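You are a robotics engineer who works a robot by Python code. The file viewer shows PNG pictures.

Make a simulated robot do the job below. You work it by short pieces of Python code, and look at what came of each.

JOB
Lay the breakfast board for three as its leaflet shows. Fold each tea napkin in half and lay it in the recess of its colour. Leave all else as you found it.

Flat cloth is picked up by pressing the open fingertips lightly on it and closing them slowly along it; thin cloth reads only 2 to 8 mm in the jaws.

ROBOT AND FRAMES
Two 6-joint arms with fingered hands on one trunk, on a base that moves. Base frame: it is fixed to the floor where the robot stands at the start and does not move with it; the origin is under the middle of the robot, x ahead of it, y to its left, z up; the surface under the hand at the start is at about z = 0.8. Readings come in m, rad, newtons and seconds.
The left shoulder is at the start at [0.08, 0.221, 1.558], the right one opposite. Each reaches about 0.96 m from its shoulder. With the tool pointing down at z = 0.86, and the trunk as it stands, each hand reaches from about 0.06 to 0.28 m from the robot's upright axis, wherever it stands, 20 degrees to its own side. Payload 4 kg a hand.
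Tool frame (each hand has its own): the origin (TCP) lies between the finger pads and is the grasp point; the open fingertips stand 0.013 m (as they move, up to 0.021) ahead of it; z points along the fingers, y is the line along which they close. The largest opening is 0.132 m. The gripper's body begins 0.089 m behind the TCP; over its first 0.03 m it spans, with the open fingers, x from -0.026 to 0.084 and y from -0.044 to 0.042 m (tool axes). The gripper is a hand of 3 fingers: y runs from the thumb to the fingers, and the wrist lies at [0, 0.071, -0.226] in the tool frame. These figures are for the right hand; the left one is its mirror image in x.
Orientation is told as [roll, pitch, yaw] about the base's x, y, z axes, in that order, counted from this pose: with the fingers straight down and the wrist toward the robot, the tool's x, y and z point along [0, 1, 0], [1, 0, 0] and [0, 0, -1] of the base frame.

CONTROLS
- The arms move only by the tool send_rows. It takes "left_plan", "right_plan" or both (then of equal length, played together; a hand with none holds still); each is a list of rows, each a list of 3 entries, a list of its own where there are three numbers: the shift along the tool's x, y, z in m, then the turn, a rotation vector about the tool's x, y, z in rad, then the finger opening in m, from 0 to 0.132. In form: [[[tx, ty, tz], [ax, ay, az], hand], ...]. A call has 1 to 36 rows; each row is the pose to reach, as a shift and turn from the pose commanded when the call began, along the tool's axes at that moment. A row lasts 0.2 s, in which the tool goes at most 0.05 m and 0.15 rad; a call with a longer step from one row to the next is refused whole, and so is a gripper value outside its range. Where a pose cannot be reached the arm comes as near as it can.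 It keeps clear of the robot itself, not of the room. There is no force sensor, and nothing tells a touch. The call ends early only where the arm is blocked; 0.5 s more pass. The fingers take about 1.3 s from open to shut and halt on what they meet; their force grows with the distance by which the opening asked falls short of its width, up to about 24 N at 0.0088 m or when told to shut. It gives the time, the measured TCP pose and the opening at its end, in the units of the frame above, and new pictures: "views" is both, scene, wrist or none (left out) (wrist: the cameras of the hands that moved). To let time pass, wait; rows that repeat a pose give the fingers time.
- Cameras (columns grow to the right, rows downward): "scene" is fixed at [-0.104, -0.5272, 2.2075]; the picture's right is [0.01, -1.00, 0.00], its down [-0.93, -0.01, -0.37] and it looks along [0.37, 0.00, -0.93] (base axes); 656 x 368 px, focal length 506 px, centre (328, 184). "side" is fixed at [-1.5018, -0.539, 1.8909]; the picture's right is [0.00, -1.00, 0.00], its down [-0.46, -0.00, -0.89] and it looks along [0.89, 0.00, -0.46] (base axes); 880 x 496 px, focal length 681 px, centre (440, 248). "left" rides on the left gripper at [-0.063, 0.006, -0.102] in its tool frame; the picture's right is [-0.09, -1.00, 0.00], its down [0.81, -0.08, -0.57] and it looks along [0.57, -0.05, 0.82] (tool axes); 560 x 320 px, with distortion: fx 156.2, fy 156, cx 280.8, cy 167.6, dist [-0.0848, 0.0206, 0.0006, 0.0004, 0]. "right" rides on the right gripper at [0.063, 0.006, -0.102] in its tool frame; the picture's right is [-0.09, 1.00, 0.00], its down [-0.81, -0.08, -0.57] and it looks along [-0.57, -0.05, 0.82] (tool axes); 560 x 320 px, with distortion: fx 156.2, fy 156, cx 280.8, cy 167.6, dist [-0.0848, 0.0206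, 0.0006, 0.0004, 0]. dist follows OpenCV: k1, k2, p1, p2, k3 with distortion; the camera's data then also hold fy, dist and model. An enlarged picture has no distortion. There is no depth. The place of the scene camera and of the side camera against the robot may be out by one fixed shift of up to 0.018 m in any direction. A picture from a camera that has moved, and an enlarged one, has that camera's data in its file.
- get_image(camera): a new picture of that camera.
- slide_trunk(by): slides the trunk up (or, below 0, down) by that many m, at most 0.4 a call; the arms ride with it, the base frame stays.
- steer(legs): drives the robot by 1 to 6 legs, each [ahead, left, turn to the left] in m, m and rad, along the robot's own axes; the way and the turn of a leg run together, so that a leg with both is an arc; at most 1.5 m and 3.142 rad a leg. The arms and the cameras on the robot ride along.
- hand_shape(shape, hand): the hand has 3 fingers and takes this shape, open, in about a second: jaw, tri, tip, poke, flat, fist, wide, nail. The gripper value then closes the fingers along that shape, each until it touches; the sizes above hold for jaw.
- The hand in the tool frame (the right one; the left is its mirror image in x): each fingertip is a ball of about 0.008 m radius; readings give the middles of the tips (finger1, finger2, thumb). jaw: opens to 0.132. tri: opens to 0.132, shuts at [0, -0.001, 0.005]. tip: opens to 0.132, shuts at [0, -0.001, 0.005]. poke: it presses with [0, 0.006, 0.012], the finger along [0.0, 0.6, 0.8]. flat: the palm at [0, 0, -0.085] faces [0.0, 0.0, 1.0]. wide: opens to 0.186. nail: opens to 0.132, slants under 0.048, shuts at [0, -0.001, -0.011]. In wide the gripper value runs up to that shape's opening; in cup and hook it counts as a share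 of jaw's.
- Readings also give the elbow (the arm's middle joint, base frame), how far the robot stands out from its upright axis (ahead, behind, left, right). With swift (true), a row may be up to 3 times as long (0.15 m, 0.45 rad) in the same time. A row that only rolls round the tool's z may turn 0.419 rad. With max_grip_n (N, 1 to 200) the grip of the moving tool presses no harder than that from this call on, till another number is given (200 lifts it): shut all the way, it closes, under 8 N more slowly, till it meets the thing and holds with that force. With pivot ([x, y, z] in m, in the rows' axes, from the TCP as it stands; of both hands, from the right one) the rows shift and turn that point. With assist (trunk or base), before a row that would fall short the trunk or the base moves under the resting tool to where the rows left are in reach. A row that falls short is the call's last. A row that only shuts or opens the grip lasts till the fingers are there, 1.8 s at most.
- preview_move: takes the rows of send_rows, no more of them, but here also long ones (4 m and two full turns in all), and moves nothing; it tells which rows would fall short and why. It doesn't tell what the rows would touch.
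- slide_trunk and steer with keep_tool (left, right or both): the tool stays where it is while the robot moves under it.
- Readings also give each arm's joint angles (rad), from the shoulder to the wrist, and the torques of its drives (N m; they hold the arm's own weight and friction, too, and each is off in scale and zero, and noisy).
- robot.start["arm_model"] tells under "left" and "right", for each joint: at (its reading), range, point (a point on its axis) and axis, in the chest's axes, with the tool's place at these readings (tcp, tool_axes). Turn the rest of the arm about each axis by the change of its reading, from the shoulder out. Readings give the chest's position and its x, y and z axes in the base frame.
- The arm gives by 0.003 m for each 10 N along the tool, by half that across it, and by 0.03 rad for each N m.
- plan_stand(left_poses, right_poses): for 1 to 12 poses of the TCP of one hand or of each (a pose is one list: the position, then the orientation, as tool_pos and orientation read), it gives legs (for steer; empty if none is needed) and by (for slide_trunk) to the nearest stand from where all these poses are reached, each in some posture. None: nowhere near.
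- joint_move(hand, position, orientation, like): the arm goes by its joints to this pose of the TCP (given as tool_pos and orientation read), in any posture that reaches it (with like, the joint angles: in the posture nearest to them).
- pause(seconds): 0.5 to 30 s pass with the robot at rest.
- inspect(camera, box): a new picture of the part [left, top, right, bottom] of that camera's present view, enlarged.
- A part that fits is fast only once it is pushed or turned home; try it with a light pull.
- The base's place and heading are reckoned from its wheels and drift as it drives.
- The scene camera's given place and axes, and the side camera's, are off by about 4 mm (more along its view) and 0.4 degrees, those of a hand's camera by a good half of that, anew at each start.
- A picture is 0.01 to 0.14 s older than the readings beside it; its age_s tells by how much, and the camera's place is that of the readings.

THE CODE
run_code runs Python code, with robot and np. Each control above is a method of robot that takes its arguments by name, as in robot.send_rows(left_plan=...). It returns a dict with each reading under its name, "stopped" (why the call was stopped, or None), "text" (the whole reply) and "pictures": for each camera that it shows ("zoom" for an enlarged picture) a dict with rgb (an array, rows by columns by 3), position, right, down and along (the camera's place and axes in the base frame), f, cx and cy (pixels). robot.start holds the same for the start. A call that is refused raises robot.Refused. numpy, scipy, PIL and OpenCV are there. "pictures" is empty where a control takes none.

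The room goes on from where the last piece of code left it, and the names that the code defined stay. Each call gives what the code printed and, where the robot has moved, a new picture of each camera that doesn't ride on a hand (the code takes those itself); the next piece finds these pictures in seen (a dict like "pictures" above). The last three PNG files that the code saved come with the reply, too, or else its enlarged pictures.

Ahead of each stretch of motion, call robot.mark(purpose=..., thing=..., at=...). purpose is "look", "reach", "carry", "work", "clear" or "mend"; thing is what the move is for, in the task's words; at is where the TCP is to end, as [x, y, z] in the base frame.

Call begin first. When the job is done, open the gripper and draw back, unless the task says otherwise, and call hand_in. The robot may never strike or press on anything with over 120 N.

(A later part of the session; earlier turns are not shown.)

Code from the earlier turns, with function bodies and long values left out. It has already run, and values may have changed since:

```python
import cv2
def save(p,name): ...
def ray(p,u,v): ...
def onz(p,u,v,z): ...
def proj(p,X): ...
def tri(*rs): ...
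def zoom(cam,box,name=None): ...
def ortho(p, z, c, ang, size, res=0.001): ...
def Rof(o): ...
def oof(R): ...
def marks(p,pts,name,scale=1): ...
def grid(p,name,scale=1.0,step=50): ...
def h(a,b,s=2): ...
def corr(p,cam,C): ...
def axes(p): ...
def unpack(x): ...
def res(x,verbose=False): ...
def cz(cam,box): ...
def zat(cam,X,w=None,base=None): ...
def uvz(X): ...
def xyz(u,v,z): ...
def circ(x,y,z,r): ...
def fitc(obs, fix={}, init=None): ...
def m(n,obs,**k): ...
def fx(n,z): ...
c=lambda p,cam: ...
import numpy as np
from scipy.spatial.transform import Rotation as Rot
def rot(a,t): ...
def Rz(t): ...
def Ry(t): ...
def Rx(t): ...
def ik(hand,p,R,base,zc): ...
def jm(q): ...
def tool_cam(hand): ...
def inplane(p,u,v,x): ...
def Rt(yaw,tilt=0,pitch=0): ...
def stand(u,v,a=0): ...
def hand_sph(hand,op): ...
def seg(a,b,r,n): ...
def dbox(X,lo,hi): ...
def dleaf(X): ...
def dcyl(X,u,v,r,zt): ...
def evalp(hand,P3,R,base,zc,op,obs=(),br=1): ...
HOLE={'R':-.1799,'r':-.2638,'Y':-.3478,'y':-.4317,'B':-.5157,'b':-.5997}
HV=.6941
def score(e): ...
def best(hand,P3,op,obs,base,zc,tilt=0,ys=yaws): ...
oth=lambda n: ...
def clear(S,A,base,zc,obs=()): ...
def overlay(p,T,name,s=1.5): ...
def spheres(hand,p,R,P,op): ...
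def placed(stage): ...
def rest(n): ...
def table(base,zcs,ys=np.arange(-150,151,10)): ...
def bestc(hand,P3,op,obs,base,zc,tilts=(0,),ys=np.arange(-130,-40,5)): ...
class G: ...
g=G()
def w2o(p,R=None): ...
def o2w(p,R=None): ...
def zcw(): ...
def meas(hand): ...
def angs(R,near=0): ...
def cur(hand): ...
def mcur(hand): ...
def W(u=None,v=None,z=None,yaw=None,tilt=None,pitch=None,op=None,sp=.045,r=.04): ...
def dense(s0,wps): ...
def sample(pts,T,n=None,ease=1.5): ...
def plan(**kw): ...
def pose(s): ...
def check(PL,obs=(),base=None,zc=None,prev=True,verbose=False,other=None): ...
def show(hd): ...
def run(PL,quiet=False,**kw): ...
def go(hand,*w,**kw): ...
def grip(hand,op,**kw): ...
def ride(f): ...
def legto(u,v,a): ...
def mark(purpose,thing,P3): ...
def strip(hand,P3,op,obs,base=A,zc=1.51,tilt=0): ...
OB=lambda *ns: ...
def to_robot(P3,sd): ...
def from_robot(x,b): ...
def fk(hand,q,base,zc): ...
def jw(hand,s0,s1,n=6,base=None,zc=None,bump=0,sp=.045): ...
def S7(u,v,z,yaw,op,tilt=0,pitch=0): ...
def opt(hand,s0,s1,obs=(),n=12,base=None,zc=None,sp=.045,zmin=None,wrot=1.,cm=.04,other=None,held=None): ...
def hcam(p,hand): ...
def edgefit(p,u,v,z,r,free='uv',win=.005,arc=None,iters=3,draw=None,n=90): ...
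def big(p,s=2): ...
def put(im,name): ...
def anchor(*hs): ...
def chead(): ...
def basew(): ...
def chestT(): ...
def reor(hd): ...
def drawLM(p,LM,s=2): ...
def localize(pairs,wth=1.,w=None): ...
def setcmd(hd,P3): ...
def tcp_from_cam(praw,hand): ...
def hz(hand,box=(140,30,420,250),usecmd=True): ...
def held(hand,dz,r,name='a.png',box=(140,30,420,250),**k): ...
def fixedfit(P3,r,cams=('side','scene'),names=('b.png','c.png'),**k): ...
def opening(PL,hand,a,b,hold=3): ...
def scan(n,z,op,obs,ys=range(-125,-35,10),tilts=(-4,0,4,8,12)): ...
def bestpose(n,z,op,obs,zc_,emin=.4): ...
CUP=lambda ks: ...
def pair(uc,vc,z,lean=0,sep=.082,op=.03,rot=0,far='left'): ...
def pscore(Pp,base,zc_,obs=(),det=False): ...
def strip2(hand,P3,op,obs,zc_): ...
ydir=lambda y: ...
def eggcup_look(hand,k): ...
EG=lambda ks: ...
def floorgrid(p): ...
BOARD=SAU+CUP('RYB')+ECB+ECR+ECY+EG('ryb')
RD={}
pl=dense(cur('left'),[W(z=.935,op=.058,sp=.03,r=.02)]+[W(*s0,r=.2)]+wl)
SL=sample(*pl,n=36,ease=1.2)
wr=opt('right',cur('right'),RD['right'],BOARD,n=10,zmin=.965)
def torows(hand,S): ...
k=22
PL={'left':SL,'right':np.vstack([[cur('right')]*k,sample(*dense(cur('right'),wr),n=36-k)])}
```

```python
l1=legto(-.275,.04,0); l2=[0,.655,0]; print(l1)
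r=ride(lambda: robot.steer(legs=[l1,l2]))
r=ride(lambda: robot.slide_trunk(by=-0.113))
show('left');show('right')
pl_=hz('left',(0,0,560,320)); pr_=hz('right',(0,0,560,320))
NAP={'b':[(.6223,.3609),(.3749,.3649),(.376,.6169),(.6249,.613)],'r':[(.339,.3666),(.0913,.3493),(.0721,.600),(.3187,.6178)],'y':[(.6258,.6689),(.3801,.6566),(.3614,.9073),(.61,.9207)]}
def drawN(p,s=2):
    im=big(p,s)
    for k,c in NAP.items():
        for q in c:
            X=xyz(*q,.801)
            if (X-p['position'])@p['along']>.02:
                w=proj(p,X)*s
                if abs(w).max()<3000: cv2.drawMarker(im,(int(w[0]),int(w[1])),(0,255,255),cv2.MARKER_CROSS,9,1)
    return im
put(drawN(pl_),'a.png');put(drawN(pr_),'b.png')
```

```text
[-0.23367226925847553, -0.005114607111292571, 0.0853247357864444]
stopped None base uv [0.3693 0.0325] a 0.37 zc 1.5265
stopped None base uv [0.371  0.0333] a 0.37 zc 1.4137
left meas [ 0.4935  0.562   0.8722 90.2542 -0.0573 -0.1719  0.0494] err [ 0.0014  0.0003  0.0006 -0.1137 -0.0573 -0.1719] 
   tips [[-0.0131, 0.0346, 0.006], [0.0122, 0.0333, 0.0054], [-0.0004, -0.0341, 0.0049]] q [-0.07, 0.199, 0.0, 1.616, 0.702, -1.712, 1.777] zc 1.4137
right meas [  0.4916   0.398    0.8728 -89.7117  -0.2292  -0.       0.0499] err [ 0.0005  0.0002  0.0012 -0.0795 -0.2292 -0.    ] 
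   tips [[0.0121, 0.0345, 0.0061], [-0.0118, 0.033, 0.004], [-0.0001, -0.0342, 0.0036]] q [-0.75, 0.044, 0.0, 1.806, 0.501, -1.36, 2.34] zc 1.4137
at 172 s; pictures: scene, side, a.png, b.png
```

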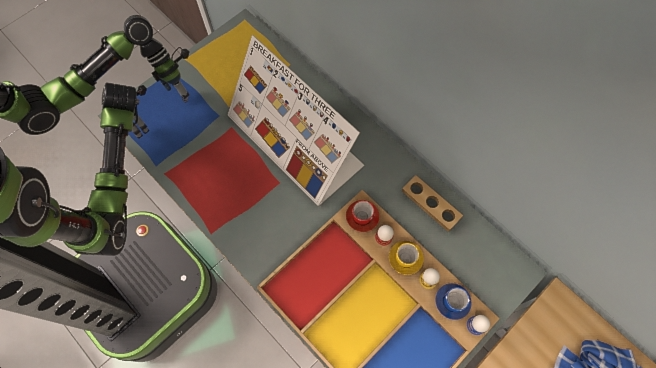

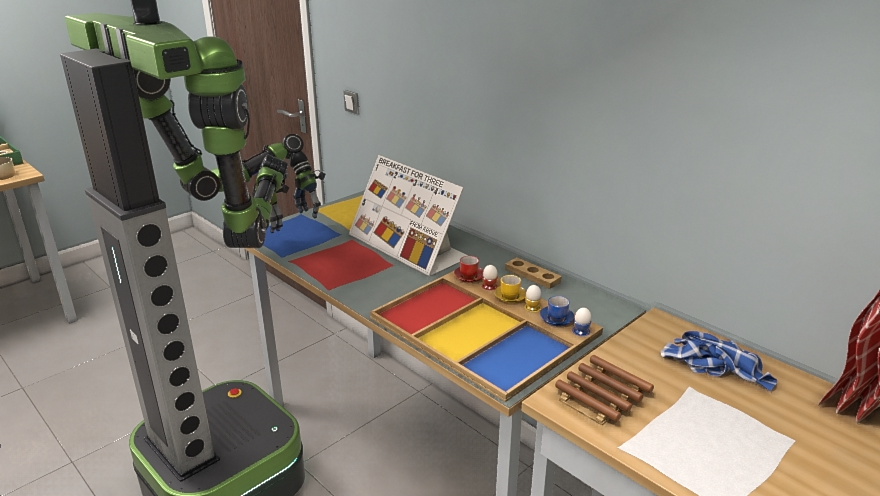

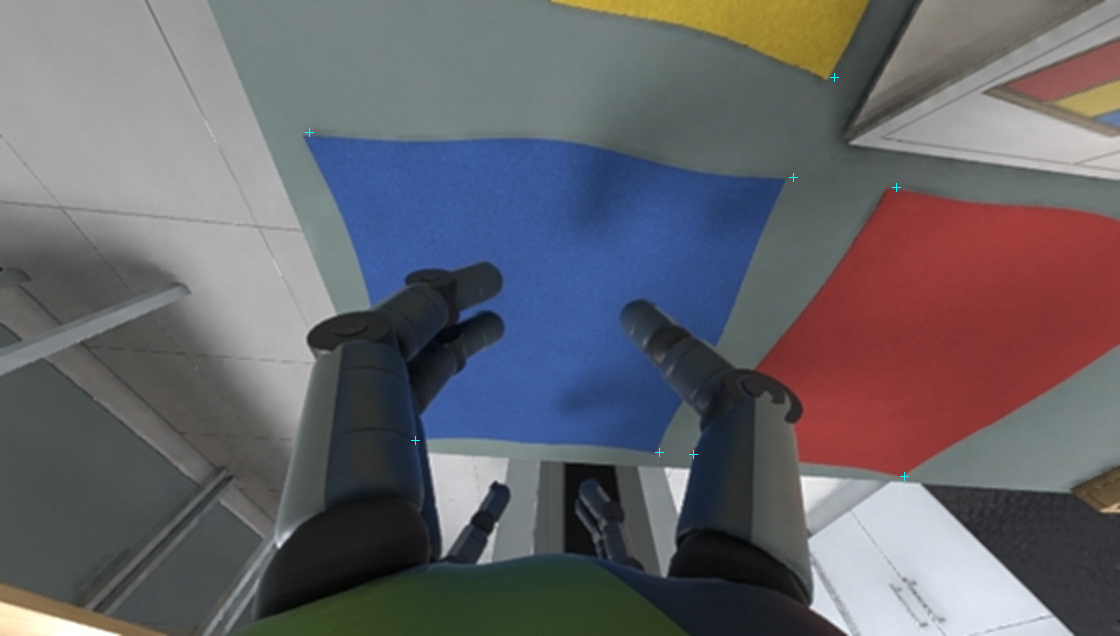

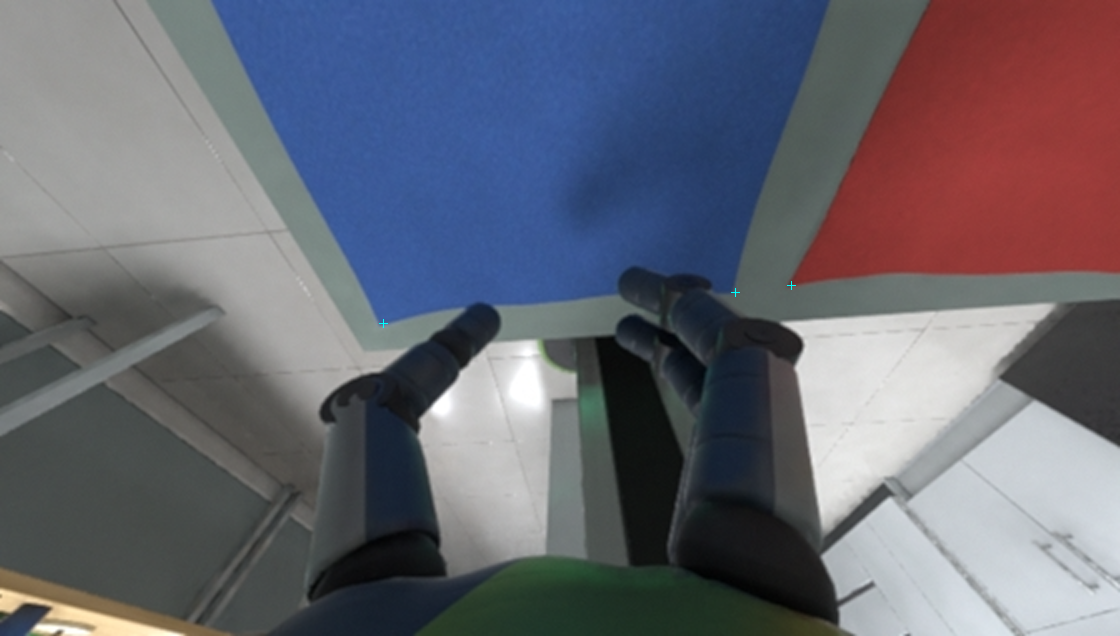

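```python
prs=[]
for p,uv,tru in [(pl_,(305,135),NAP['b'][3]),(pl_,(785,179),NAP['b'][2]),(pl_,(830,80),NAP['y'][1]),(pl_,(889,189),NAP['r'][3]),(pr_,(381,324),NAP['b'][0]),(pr_,(734,293),NAP['b'][1]),(pr_,(790,287),NAP['r'][0])]:
    q=uvz(onz(p,*h(*uv),.801)); prs.append((tru,q)); print(tru,q[:2]-tru)
localize(prs)
for hd in ['left','right']:
    m_=mcur(hd); c0=cur(hd); setcmd(hd,(m_[:3]+c0[:3])/2)
def pairplan(wps,n=None,ease=1.5):
    return plan(**{hd:[W(*Pp[hd],**k) for Pp,k in wps] for hd in ['left','right']})
PL=pairplan([(pair(.497,.493,.825,sep=.088,op=.056),dict(sp=.02,r=.004)),(pair(.497,.493,.8125,sep=.088,op=.056),dict(sp=.005))])
check(PL,[])
print(g.st['left_joint torques'],g.st['right_joint torques'])
```

```text
(0.6249, 0.613) [ 0.0026 -0.0012]
(0.376, 0.6169) [ 0.0043 -0.001 ]
(0.3801, 0.6566) [ 0.0013 -0.001 ]
(0.3187, 0.6178) [ 0.0034 -0.0012]
(0.6223, 0.3609) [ 0.0023 -0.0001]
(0.3749, 0.3649) [ 0.0007 -0.0004]
(0.339, 0.3666) [ 0.0006 -0.0008]
shift [ 0.0022 -0.0008] deg 0.16 res mm [-0.2 -0.  -1.1 -1.6  1.1  0.6 -0.2 -1.1 -1.2  0.5  0.6  0.9  1.   0.7] base [0.3702 0.0339] 0.22
left 7 rows {'wall': (303, 5), 'leaf': (105, 7), 'table': (67, 7), 'col': (109, 1), 'obj': (1000, 1)} jm [1.8  1.35 0.97 2.16 0.3  1.23] |q6|min 1.59 dq 0.07
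right 7 rows {'wall': (479, 5), 'leaf': (213, 7), 'table': (73, 7), 'col': (39, 1), 'obj': (1000, 1)} jm [1.12 1.19 0.77 2.34 0.65 0.67] |q6|min 1.21 dq 0.05
arm-arm 18 mm row 1
preview: every row is in reach
[0.37, 13.36, -0.45, 6.53, 0.43, -0.02, -0.1] [-0.26, 13.63, 0.66, 7.06, 0.38, 0.53, 0.09]
at 172 s; pictures: scene, side
```

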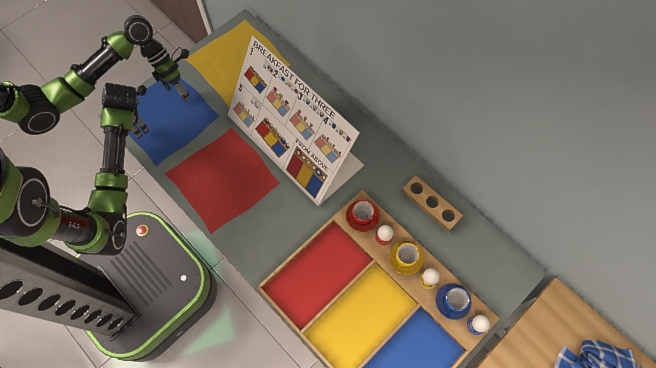

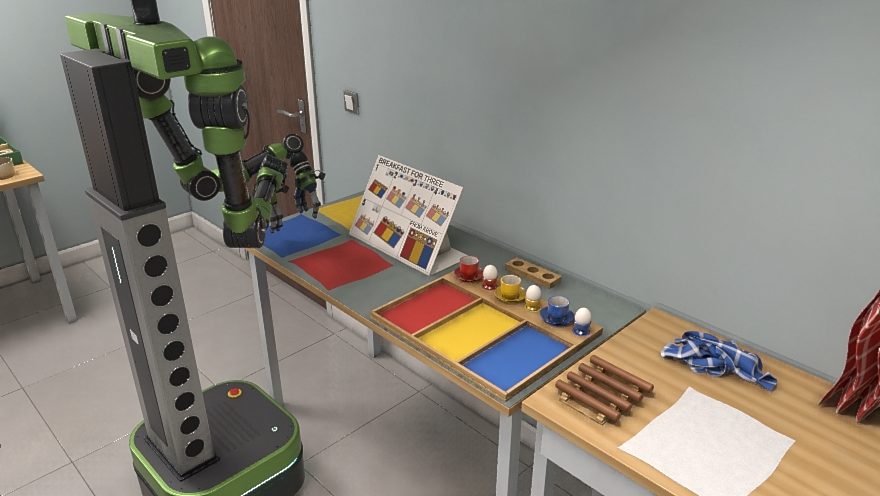

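```python
import inspect as _i
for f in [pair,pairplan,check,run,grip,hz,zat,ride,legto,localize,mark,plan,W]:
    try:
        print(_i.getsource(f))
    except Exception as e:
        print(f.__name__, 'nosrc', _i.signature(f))
print(mcur('left'),mcur('right'))
print(cur('left'),cur('right'))
print(basew(),zcw())
```

```text
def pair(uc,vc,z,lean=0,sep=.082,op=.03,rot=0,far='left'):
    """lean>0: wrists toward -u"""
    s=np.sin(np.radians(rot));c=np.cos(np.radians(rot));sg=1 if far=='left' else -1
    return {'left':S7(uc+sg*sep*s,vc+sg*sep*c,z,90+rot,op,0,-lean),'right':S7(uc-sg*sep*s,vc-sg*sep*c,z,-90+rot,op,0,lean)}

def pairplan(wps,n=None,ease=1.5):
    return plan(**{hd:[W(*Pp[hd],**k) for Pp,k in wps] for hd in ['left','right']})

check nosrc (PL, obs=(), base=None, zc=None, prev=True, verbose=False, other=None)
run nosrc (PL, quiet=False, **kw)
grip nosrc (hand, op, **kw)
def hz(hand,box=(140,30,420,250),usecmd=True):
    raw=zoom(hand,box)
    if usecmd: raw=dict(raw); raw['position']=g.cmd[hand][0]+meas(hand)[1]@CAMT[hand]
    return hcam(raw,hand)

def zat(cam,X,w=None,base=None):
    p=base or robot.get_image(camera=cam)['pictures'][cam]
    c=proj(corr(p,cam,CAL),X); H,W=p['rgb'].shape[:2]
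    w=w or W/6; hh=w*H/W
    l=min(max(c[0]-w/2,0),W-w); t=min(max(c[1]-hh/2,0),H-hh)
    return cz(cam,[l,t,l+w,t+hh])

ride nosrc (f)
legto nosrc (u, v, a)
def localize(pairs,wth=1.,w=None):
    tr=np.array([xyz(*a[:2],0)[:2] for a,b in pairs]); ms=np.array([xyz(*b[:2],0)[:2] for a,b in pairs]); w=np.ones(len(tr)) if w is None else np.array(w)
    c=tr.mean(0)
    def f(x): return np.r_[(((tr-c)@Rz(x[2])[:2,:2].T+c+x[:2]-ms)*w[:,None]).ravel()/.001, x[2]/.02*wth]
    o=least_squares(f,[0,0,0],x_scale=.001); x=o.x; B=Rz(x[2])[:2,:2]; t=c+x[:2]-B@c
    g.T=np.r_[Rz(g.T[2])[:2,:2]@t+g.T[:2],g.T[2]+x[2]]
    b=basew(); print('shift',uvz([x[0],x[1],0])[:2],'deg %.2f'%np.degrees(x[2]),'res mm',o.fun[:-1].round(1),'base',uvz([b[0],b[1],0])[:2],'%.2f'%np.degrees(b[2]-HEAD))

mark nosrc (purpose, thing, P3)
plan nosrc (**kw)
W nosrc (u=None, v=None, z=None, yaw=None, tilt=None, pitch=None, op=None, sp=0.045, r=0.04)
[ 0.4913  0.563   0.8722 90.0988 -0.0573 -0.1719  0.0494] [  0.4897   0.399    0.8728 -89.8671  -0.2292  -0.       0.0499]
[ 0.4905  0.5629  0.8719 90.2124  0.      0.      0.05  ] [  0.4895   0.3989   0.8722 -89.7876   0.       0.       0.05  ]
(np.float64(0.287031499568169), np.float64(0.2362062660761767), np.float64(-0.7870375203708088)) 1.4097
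at 172 s; pictures: none, as the robot has not moved
```

```python
pl=hz('left',(60,0,500,300)); pr=hz('right',(60,0,500,300))
put(drawN(pl),'a.png'); put(drawN(pr),'b.png')
ps=zat('scene',xyz(.45,.55,.8),260); put(drawN(ps),'c.png')
for hd in PL: print(hd,len(PL[hd]))
check(PL,verbose=True)
```

```text
left 7
right 7
1 [ 0.491  0.565  0.867 90.188  0.     0.     0.051] [-0.07  0.2   1.59  0.7  -1.7   1.77] {'wall': 320, 'leaf': 122, 'table': 101, 'col': 109, 'obj': 1000}
2 [ 0.493  0.571  0.852 90.121  0.     0.     0.053] [-0.06  0.21  1.54  0.7  -1.67  1.73] {'wall': 314, 'leaf': 115, 'table': 97, 'col': 111, 'obj': 1000}
3 [ 0.496  0.577  0.836 90.048  0.     0.     0.055] [-0.06  0.23  1.47  0.7  -1.64  1.7 ] {'wall': 308, 'leaf': 109, 'table': 90, 'col': 114, 'obj': 1000}
4 [ 0.497  0.581  0.823 90.001  0.     0.     0.056] [-0.05  0.24  1.42  0.7  -1.61  1.67] {'wall': 304, 'leaf': 106, 'table': 77, 'col': 117, 'obj': 1000}
5 [ 0.497  0.581  0.818 90.     0.     0.     0.056] [-0.05  0.24  1.4   0.7  -1.6   1.66] {'wall': 303, 'leaf': 105, 'table': 72, 'col': 117, 'obj': 1000}
6 [ 0.497  0.581  0.814 90.     0.     0.     0.056] [-0.05  0.24  1.39  0.7  -1.59  1.65] {'wall': 303, 'leaf': 105, 'table': 68, 'col': 117, 'obj': 1000}
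7 [ 0.497  0.581  0.812 90.     0.     0.     0.056] [-0.05  0.24  1.39  0.7  -1.59  1.65] {'wall': 303, 'leaf': 105, 'table': 67, 'col': 117, 'obj': 1000}
left 7 rows {'wall': (303, 5), 'leaf': (105, 7), 'table': (67, 7), 'col': (109, 1), 'obj': (1000, 1)} jm [1.8  1.35 0.97 2.16 0.3  1.23] |q6|min 1.59 dq 0.07
1 [  0.49    0.4     0.867 -89.813   0.      0.      0.051] [-0.74  0.04  1.8   0.51 -1.35  2.33] {'wall': 485, 'leaf': 236, 'table': 125, 'col': 39, 'obj': 1000}
2 [  0.493   0.402   0.851 -89.881   0.      0.      0.053] [-0.75  0.04  1.75  0.51 -1.31  2.31] {'wall': 483, 'leaf': 229, 'table': 113, 'col': 39, 'obj': 1000}
3 [  0.495   0.404   0.835 -89.956   0.      0.      0.055] [-0.75  0.05  1.7   0.51 -1.27  2.29] {'wall': 481, 'leaf': 222, 'table': 96, 'col': 39, 'obj': 1000}
4 [  0.497   0.405   0.822 -90.      0.      0.      0.056] [-0.75  0.05  1.66  0.52 -1.24  2.27] {'wall': 480, 'leaf': 217, 'table': 83, 'col': 40, 'obj': 1000}
5 [  0.497   0.405   0.818 -90.      0.      0.      0.056] [-0.75  0.05  1.64  0.52 -1.23  2.26] {'wall': 479, 'leaf': 215, 'table': 79, 'col': 40, 'obj': 1000}
6 [  0.497   0.405   0.814 -90.      0.      0.      0.056] [-0.75  0.05  1.63  0.52 -1.22  2.26] {'wall': 479, 'leaf': 213, 'table': 75, 'col': 40, 'obj': 1000}
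7 [  0.497   0.405   0.812 -90.      0.      0.      0.056] [-0.75  0.05  1.63  0.53 -1.21  2.25] {'wall': 479, 'leaf': 213, 'table': 73, 'col': 40, 'obj': 1000}
right 7 rows {'wall': (479, 5), 'leaf': (213, 7), 'table': (73, 7), 'col': (39, 1), 'obj': (1000, 1)} jm [1.12 1.19 0.77 2.34 0.65 0.67] |q6|min 1.21 dq 0.05
arm-arm 18 mm row 1
preview: every row is in reach
at 172 s; pictures: scene, side, a.png, b.png, c.png
```

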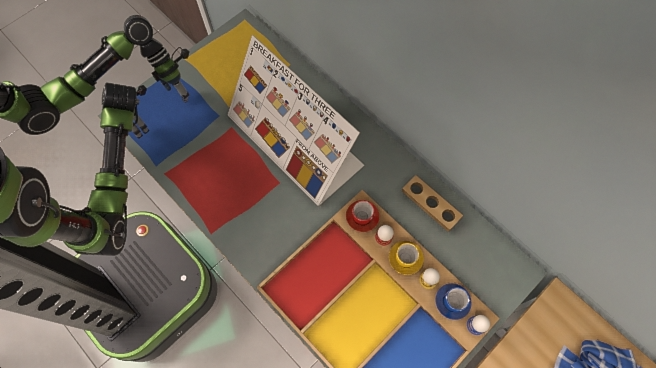

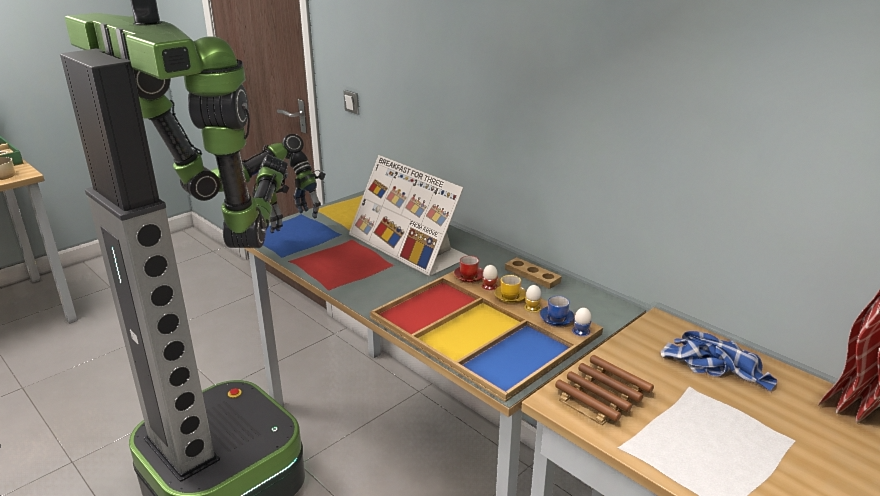

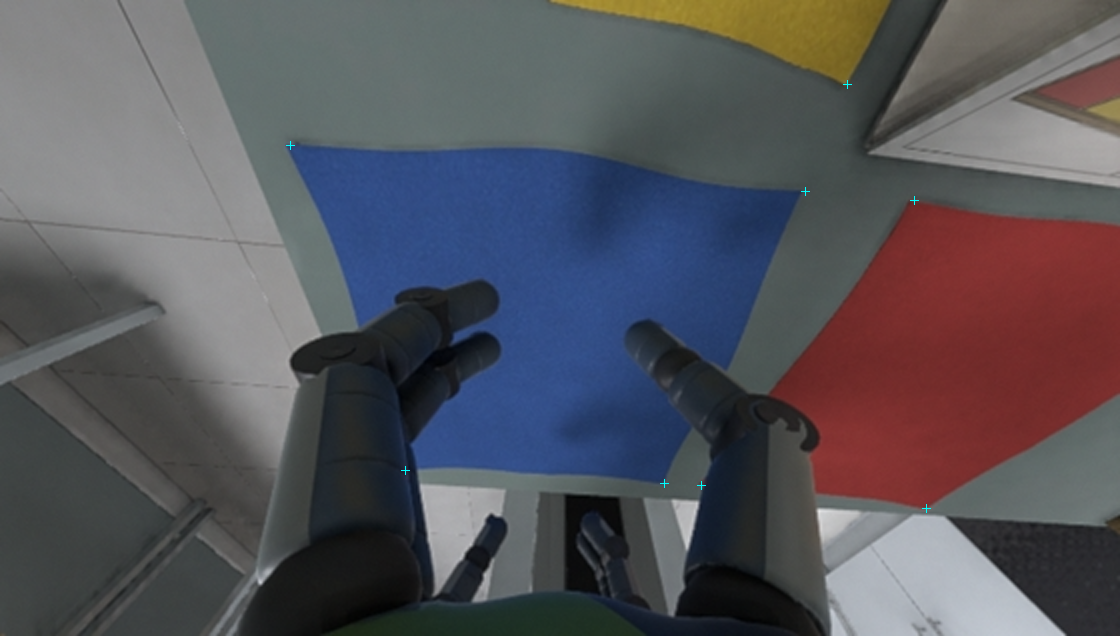

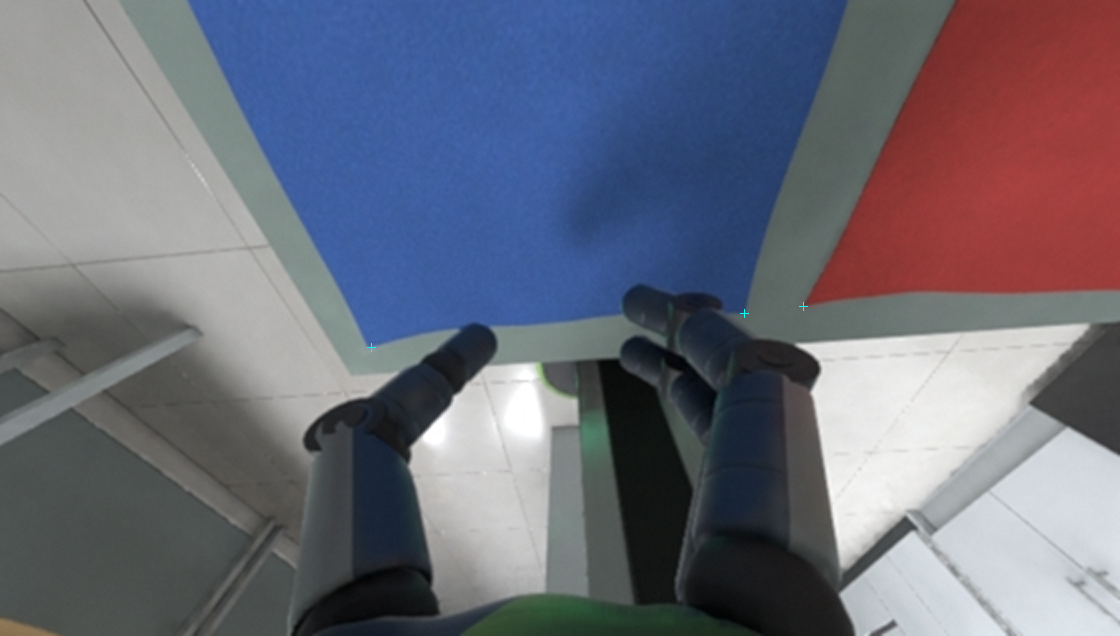

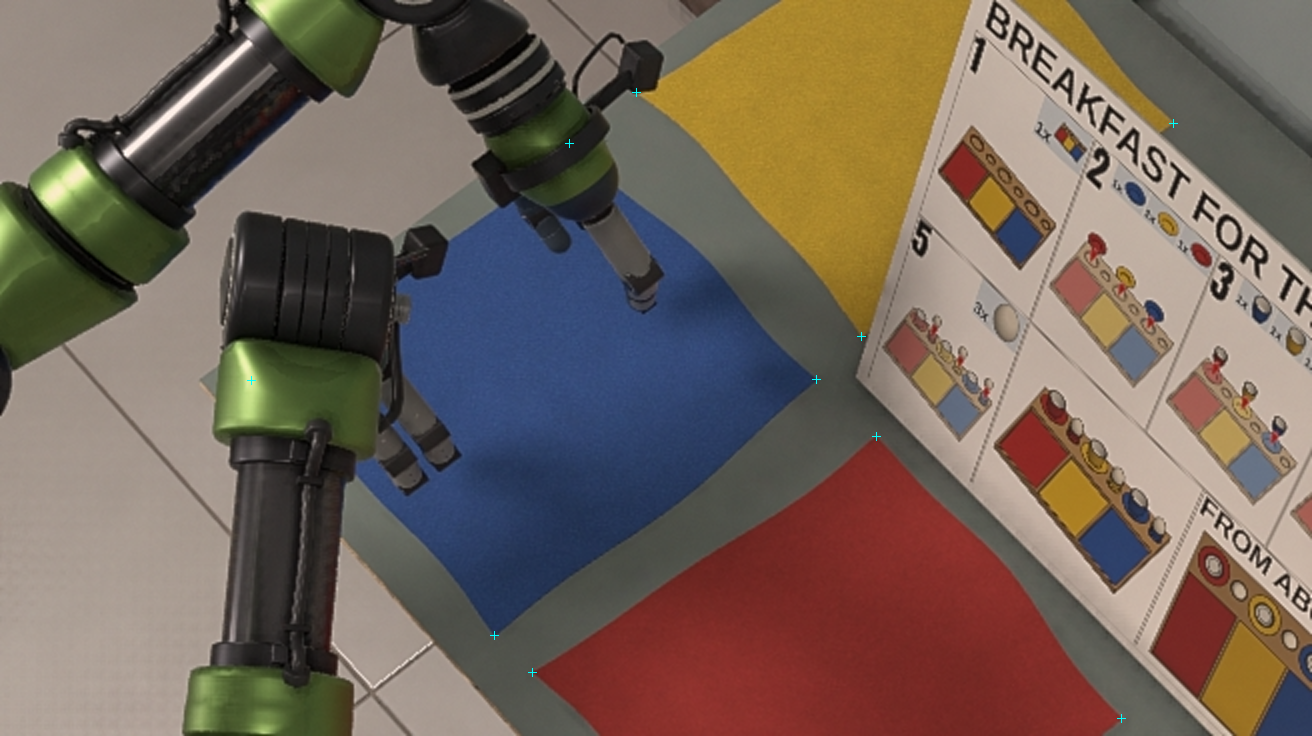

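```python
mark('reach','blue tea napkin',(.497,.581,.8125))
r=run(PL,max_grip_n=200)
print(r['text'])
print(mcur('left'),mcur('right'))
pl=hz('left',(140,60,420,260)); pr=hz('right',(140,60,420,260))
put(drawN(pl),'a.png'); put(drawN(pr),'b.png')
ps=zat('side',xyz(.49,.49,.83),150); put(drawN(ps),'c.png')
```

```text
left meas [ 0.4987  0.5816  0.8147 90.1557 -0.1146 -0.2865  0.055 ] err [ 0.0017  0.0006  0.0022  0.1557 -0.1146 -0.2865] 
   tips [[-0.0123, 0.0358, 0.0042], [0.0119, 0.0364, 0.0054], [0.0003, -0.0368, 0.0037]] q [-0.054, 0.243, 0.0, 1.386, 0.691, -1.58, 1.648] zc 1.4124
right meas [  0.496    0.4044   0.8155 -89.9819  -0.1146  -0.1146   0.0552] err [-0.001  -0.0006  0.003   0.0181 -0.1146 -0.1146] 
   tips [[0.0114, 0.0362, 0.0043], [-0.012, 0.0367, 0.0052], [0.0003, -0.0374, 0.0049]] q [-0.756, 0.056, 0.0, 1.623, 0.522, -1.21, 2.26] zc 1.4124
time: 173.8
left_tool_pos: [0.766, -0.069, 0.8147]
left_orientation: [-0.002, -0.005, 0.777]
left_opening: 0.055
left_shape: jaw
left_fingertips: [[-0.0123, 0.0358, 0.0042], [0.0119, 0.0364, 0.0054], [0.0003, -0.0368, 0.0037]]
left_joint angles: [-0.054, 0.243, 0.0, 1.386, 0.691, -1.58, 1.648]
left_joint torques: [-0.12, 13.33, -0.42, 5.05, 0.24, 0.2, -0.16]
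left_elbow: [0.5879, 0.2384, 1.0606]
right_tool_pos: [0.6402, 0.0558, 0.8155]
right_orientation: [-0.002, -0.002, -2.367]
right_opening: 0.0552
right_shape: jaw
right_fingertips: [[0.0114, 0.0362, 0.0043], [-0.012, 0.0367, 0.0052], [0.0003, -0.0374, 0.0049]]
right_joint angles: [-0.756, 0.056, 0.0, 1.623, 0.522, -1.21, 2.26]
right_joint torques: [0.61, 11.82, 0.6, 5.93, -0.23, 0.52, -0.29]
right_elbow: [0.2487, 0.0221, 1.0421]
left joints allow a turn about the tool's z of: [0.873, -1.222]
right joints allow a turn about the tool's z of: [0.524, -1.396]
trunk travel left (down, up): [-0.666, 0.174]
robot x, y, heading: [0.2874, 0.2348, -0.792]
stands out: [0.64, 0.29, 0.297, 0.322]
chest position: [0.2892, 0.234, 1.4124]
chest axes: [[0.7019, -0.7123, -0.0008], [0.7123, 0.7019, -0.0003], [0.0008, -0.0004, 1.0]]
[ 0.4987  0.5816  0.8147 90.1557 -0.1146 -0.2865  0.055 ] [  0.496    0.4044   0.8155 -89.9819  -0.1146  -0.1146   0.0552]
at 174 s; pictures: scene, side, a.png, b.png, c.png
```

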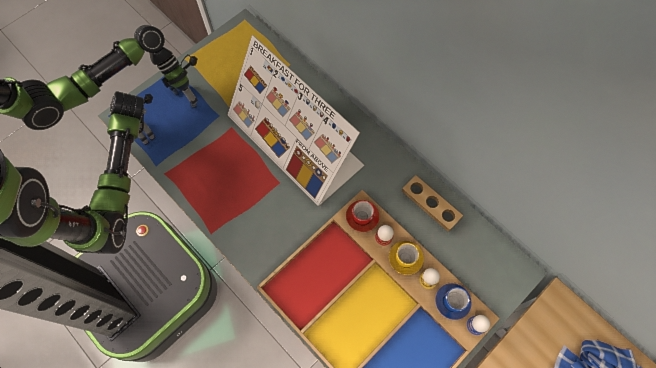

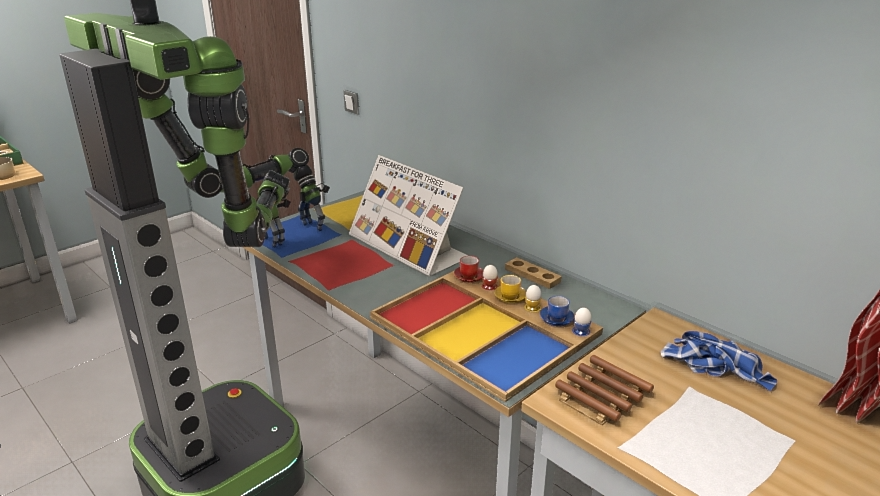

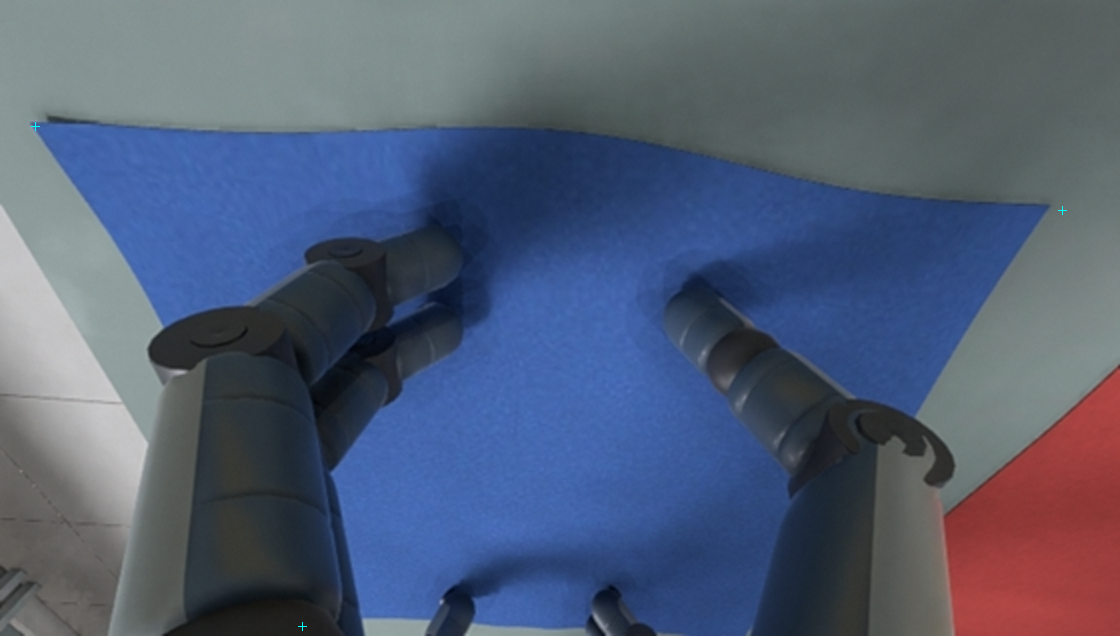

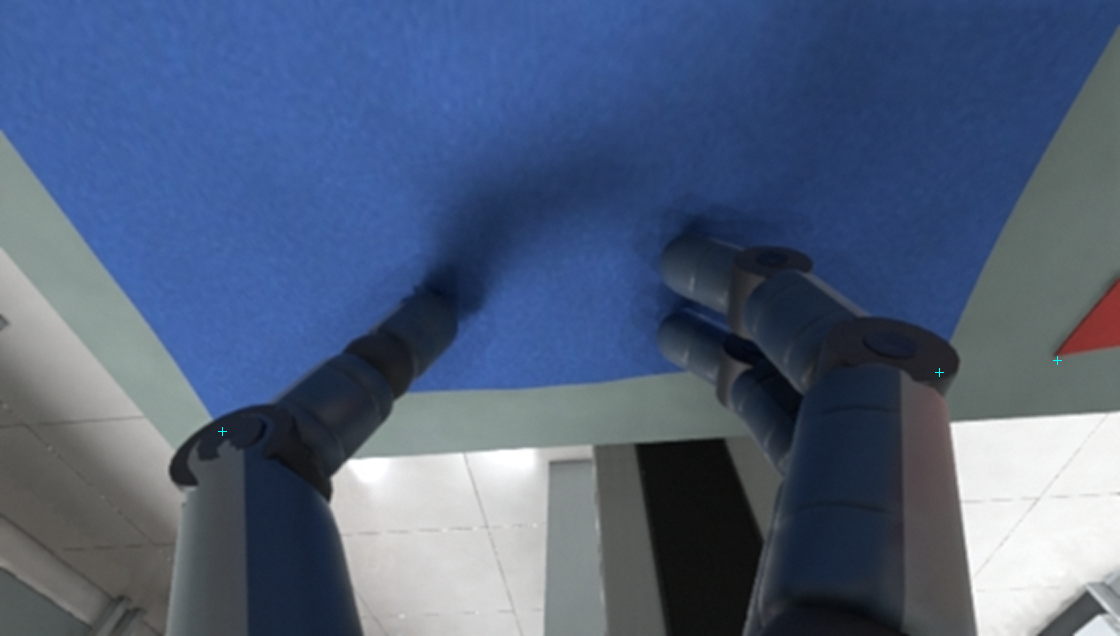

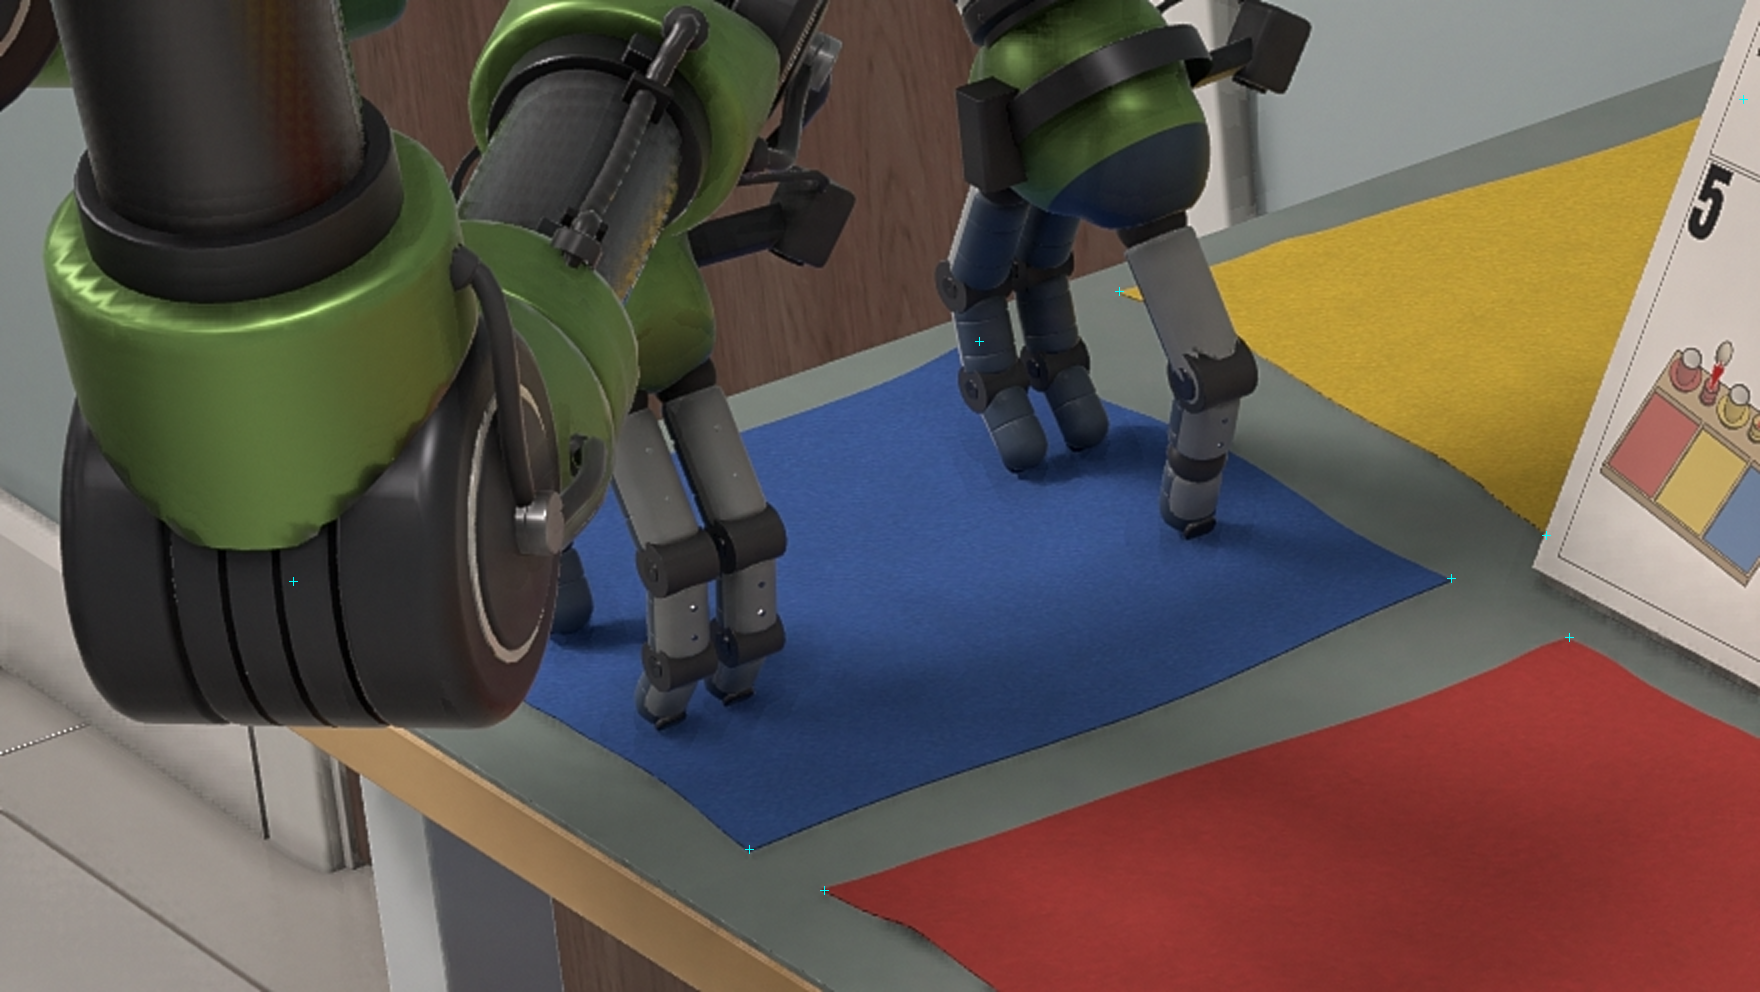

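```python
mark('work','blue tea napkin',(.497,.581,.8125))
ops=list(np.linspace(.056,0,13)[1:])
rows=[[[0,0,0],[0,0,0],float(o)] for o in ops]
r=robot.send_rows(left_plan=rows,right_plan=rows)
print(r['text'])
print(type(g.cmd),g.cmd['left'])
pl=hz('left',(140,60,420,260)); pr=hz('right',(140,60,420,260))
put(drawN(pl),'a.png'); put(drawN(pr),'b.png')
ps=zat('side',xyz(.49,.49,.83),150); put(drawN(ps),'c.png')
```

```text
time: 178.4
left_tool_pos: [0.7646, -0.0706, 0.8125]
left_orientation: [-0.001, -0.001, 0.776]
left_opening: 0.0074
left_shape: jaw
left_fingertips: [[-0.0121, 0.0069, 0.0024], [0.0117, 0.0087, 0.0029], [-0.0008, -0.0037, -0.0003]]
left_joint angles: [-0.054, 0.243, 0.0, 1.384, 0.695, -1.578, 1.644]
left_joint torques: [-0.19, 15.17, -0.49, 7.04, 0.45, 0.11, -0.13]
left_elbow: [0.5879, 0.2384, 1.0606]
right_tool_pos: [0.6416, 0.056, 0.812]
right_orientation: [-0.002, 0.0, -2.367]
right_opening: 0.0082
right_shape: jaw
right_fingertips: [[0.0116, 0.0081, 0.0028], [-0.0121, 0.0068, 0.0027], [-0.0006, -0.0053, -0.0001]]
right_joint angles: [-0.754, 0.056, 0.0, 1.621, 0.525, -1.204, 2.255]
right_joint torques: [-0.53, 13.69, 0.49, 6.32, 0.56, 0.34, 0.18]
right_elbow: [0.2484, 0.0221, 1.0374]
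left joints allow a turn about the tool's z of: [0.873, -1.222]
right joints allow a turn about the tool's z of: [0.524, -1.396]
trunk travel left (down, up): [-0.666, 0.174]
robot x, y, heading: [0.2875, 0.2348, -0.792]
stands out: [0.64, 0.29, 0.297, 0.322]
chest position: [0.2913, 0.2331, 1.4125]
chest axes: [[0.7019, -0.7123, -0.0019], [0.7123, 0.7019, -0.0003], [0.0015, -0.0011, 1.0]]
<class 'dict'> (array([ 0.7644, -0.0697,  0.8125]), array([[-0.6992,  0.7149,  0.    ],
       [ 0.7149,  0.6992,  0.    ],
       [ 0.    ,  0.    , -1.    ]]))
at 179 s; pictures: scene, side, a.png, b.png, c.png
```

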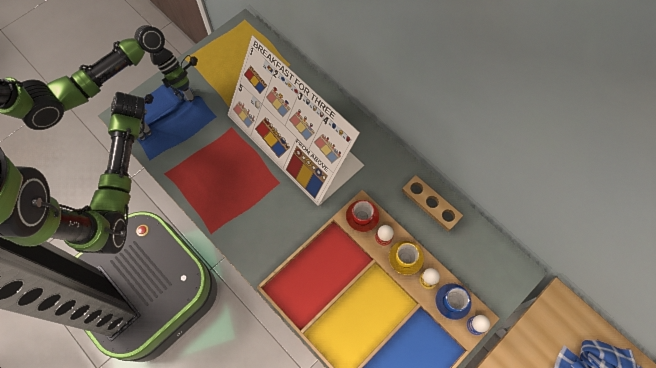

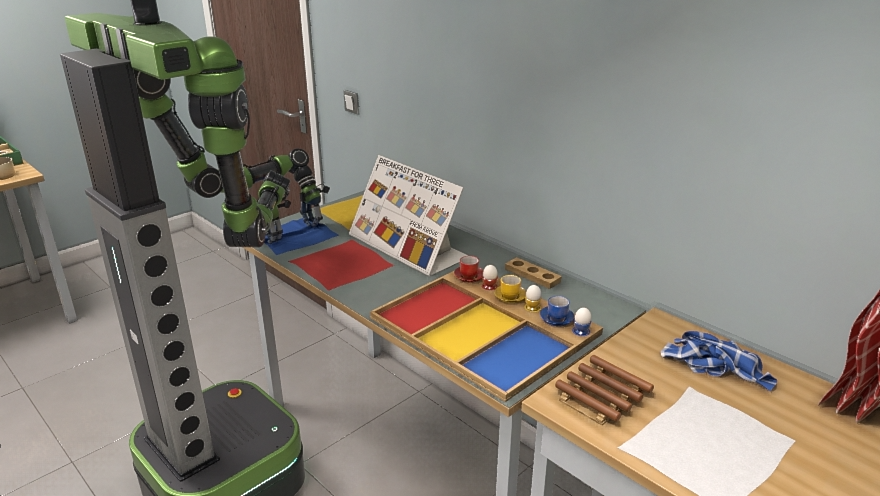

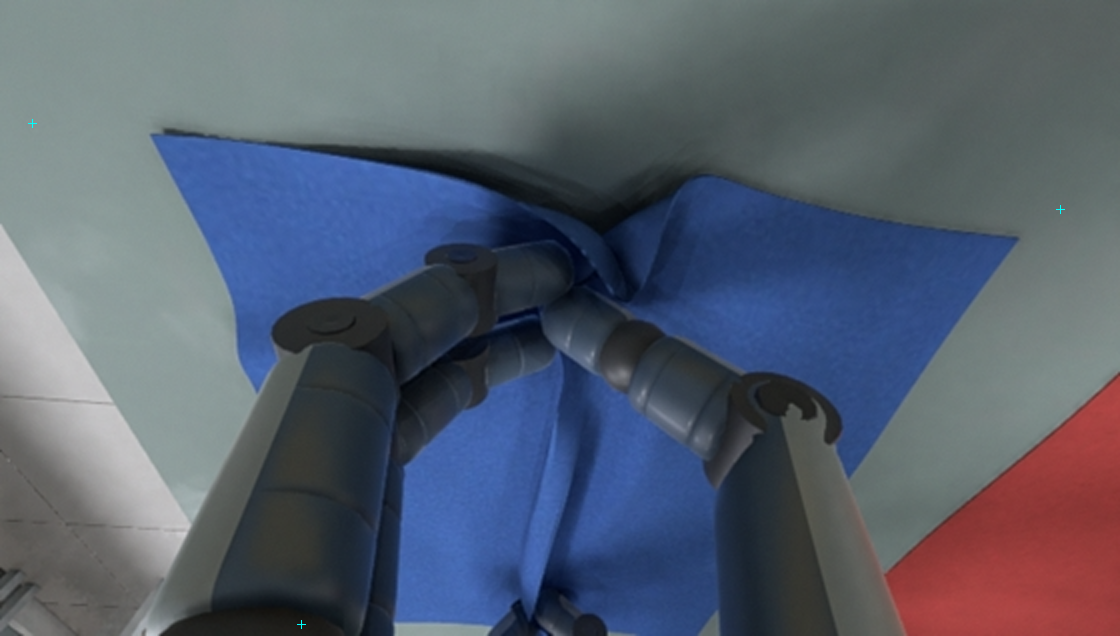

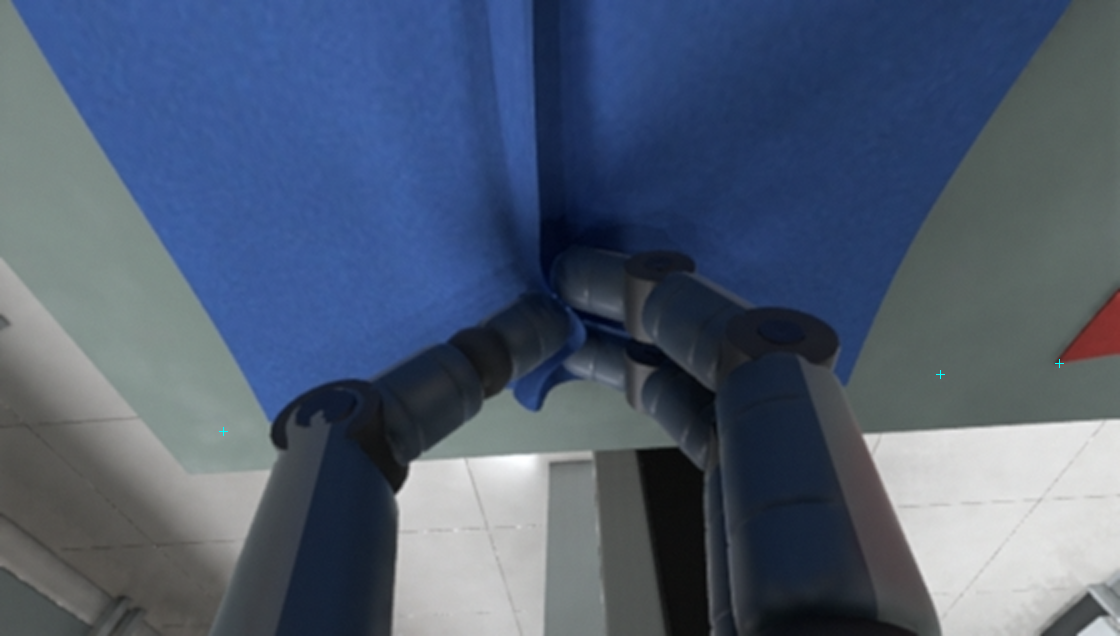

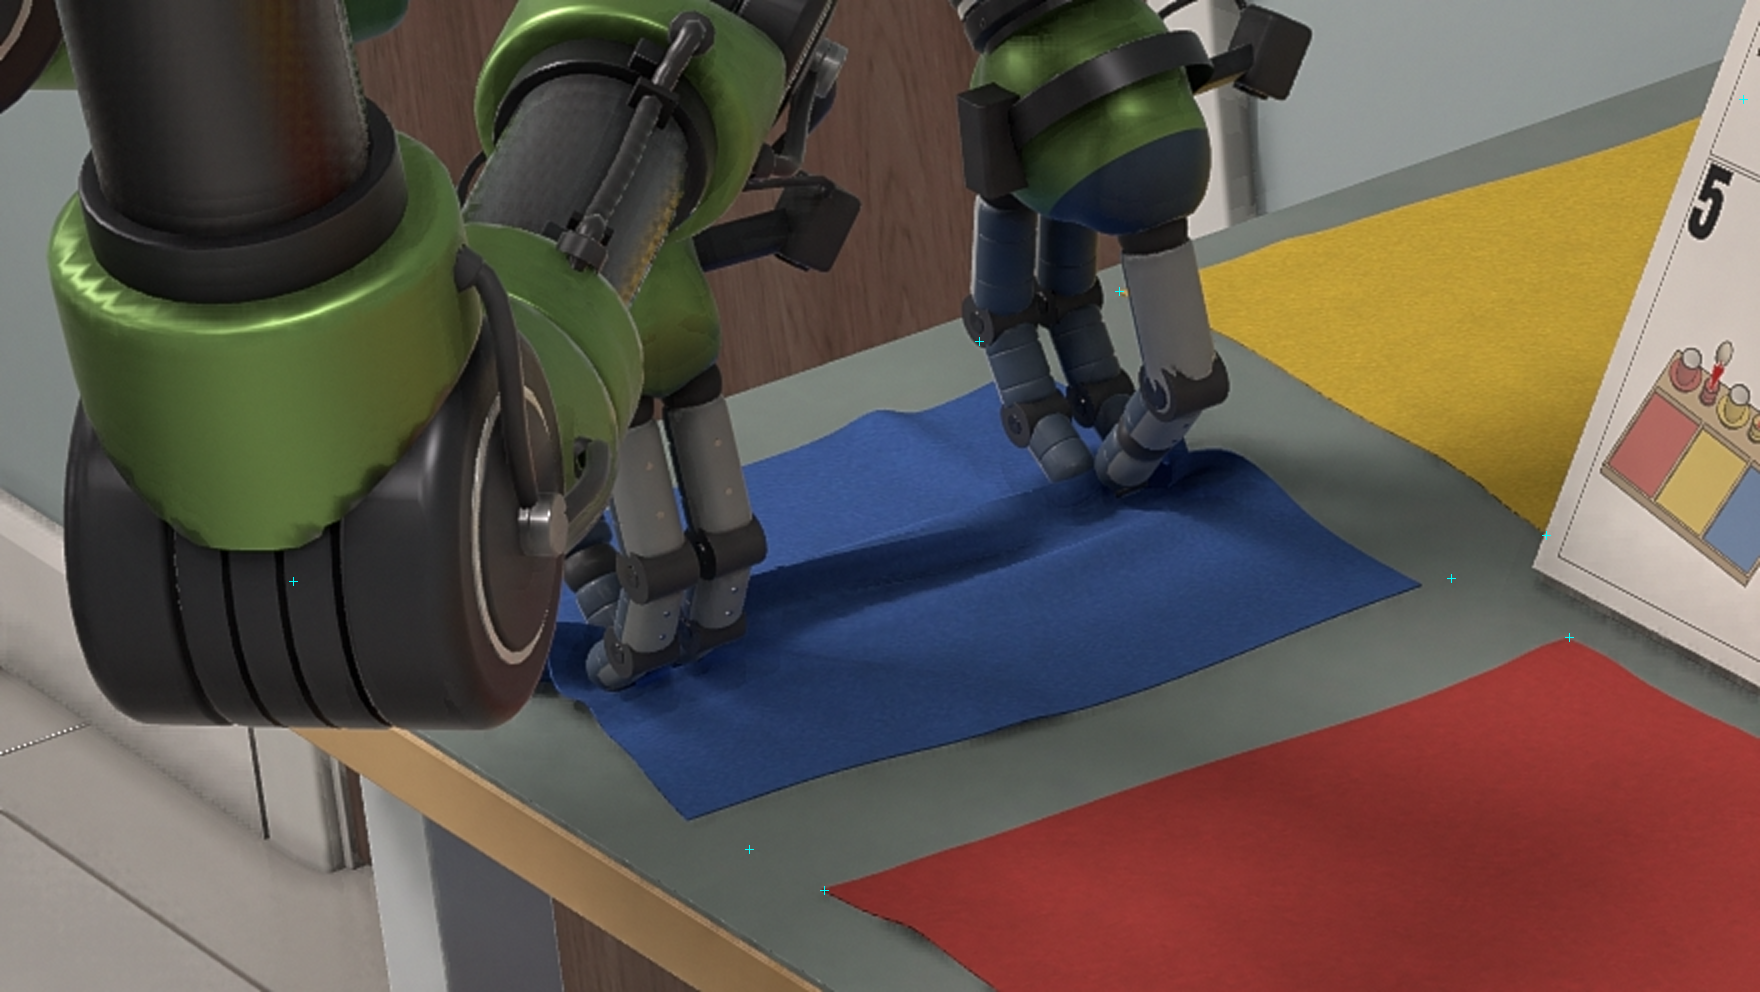

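```python
print([k for k in vars(g)]); print({k:v for k,v in vars(g).items() if k in('op','grip','o')})
print(cur('left'),cur('right'))
```

```text
['T', 'dz', 'st', 'cmd', 'yaw', 'op']
{'op': {'left': np.float64(0.056), 'right': np.float64(0.056)}}
[ 0.497   0.581   0.8125 90.      0.      0.      0.056 ] [  0.497    0.405    0.8125 -90.       0.       0.       0.056 ]
at 179 s; pictures: none, as the robot has not moved
```

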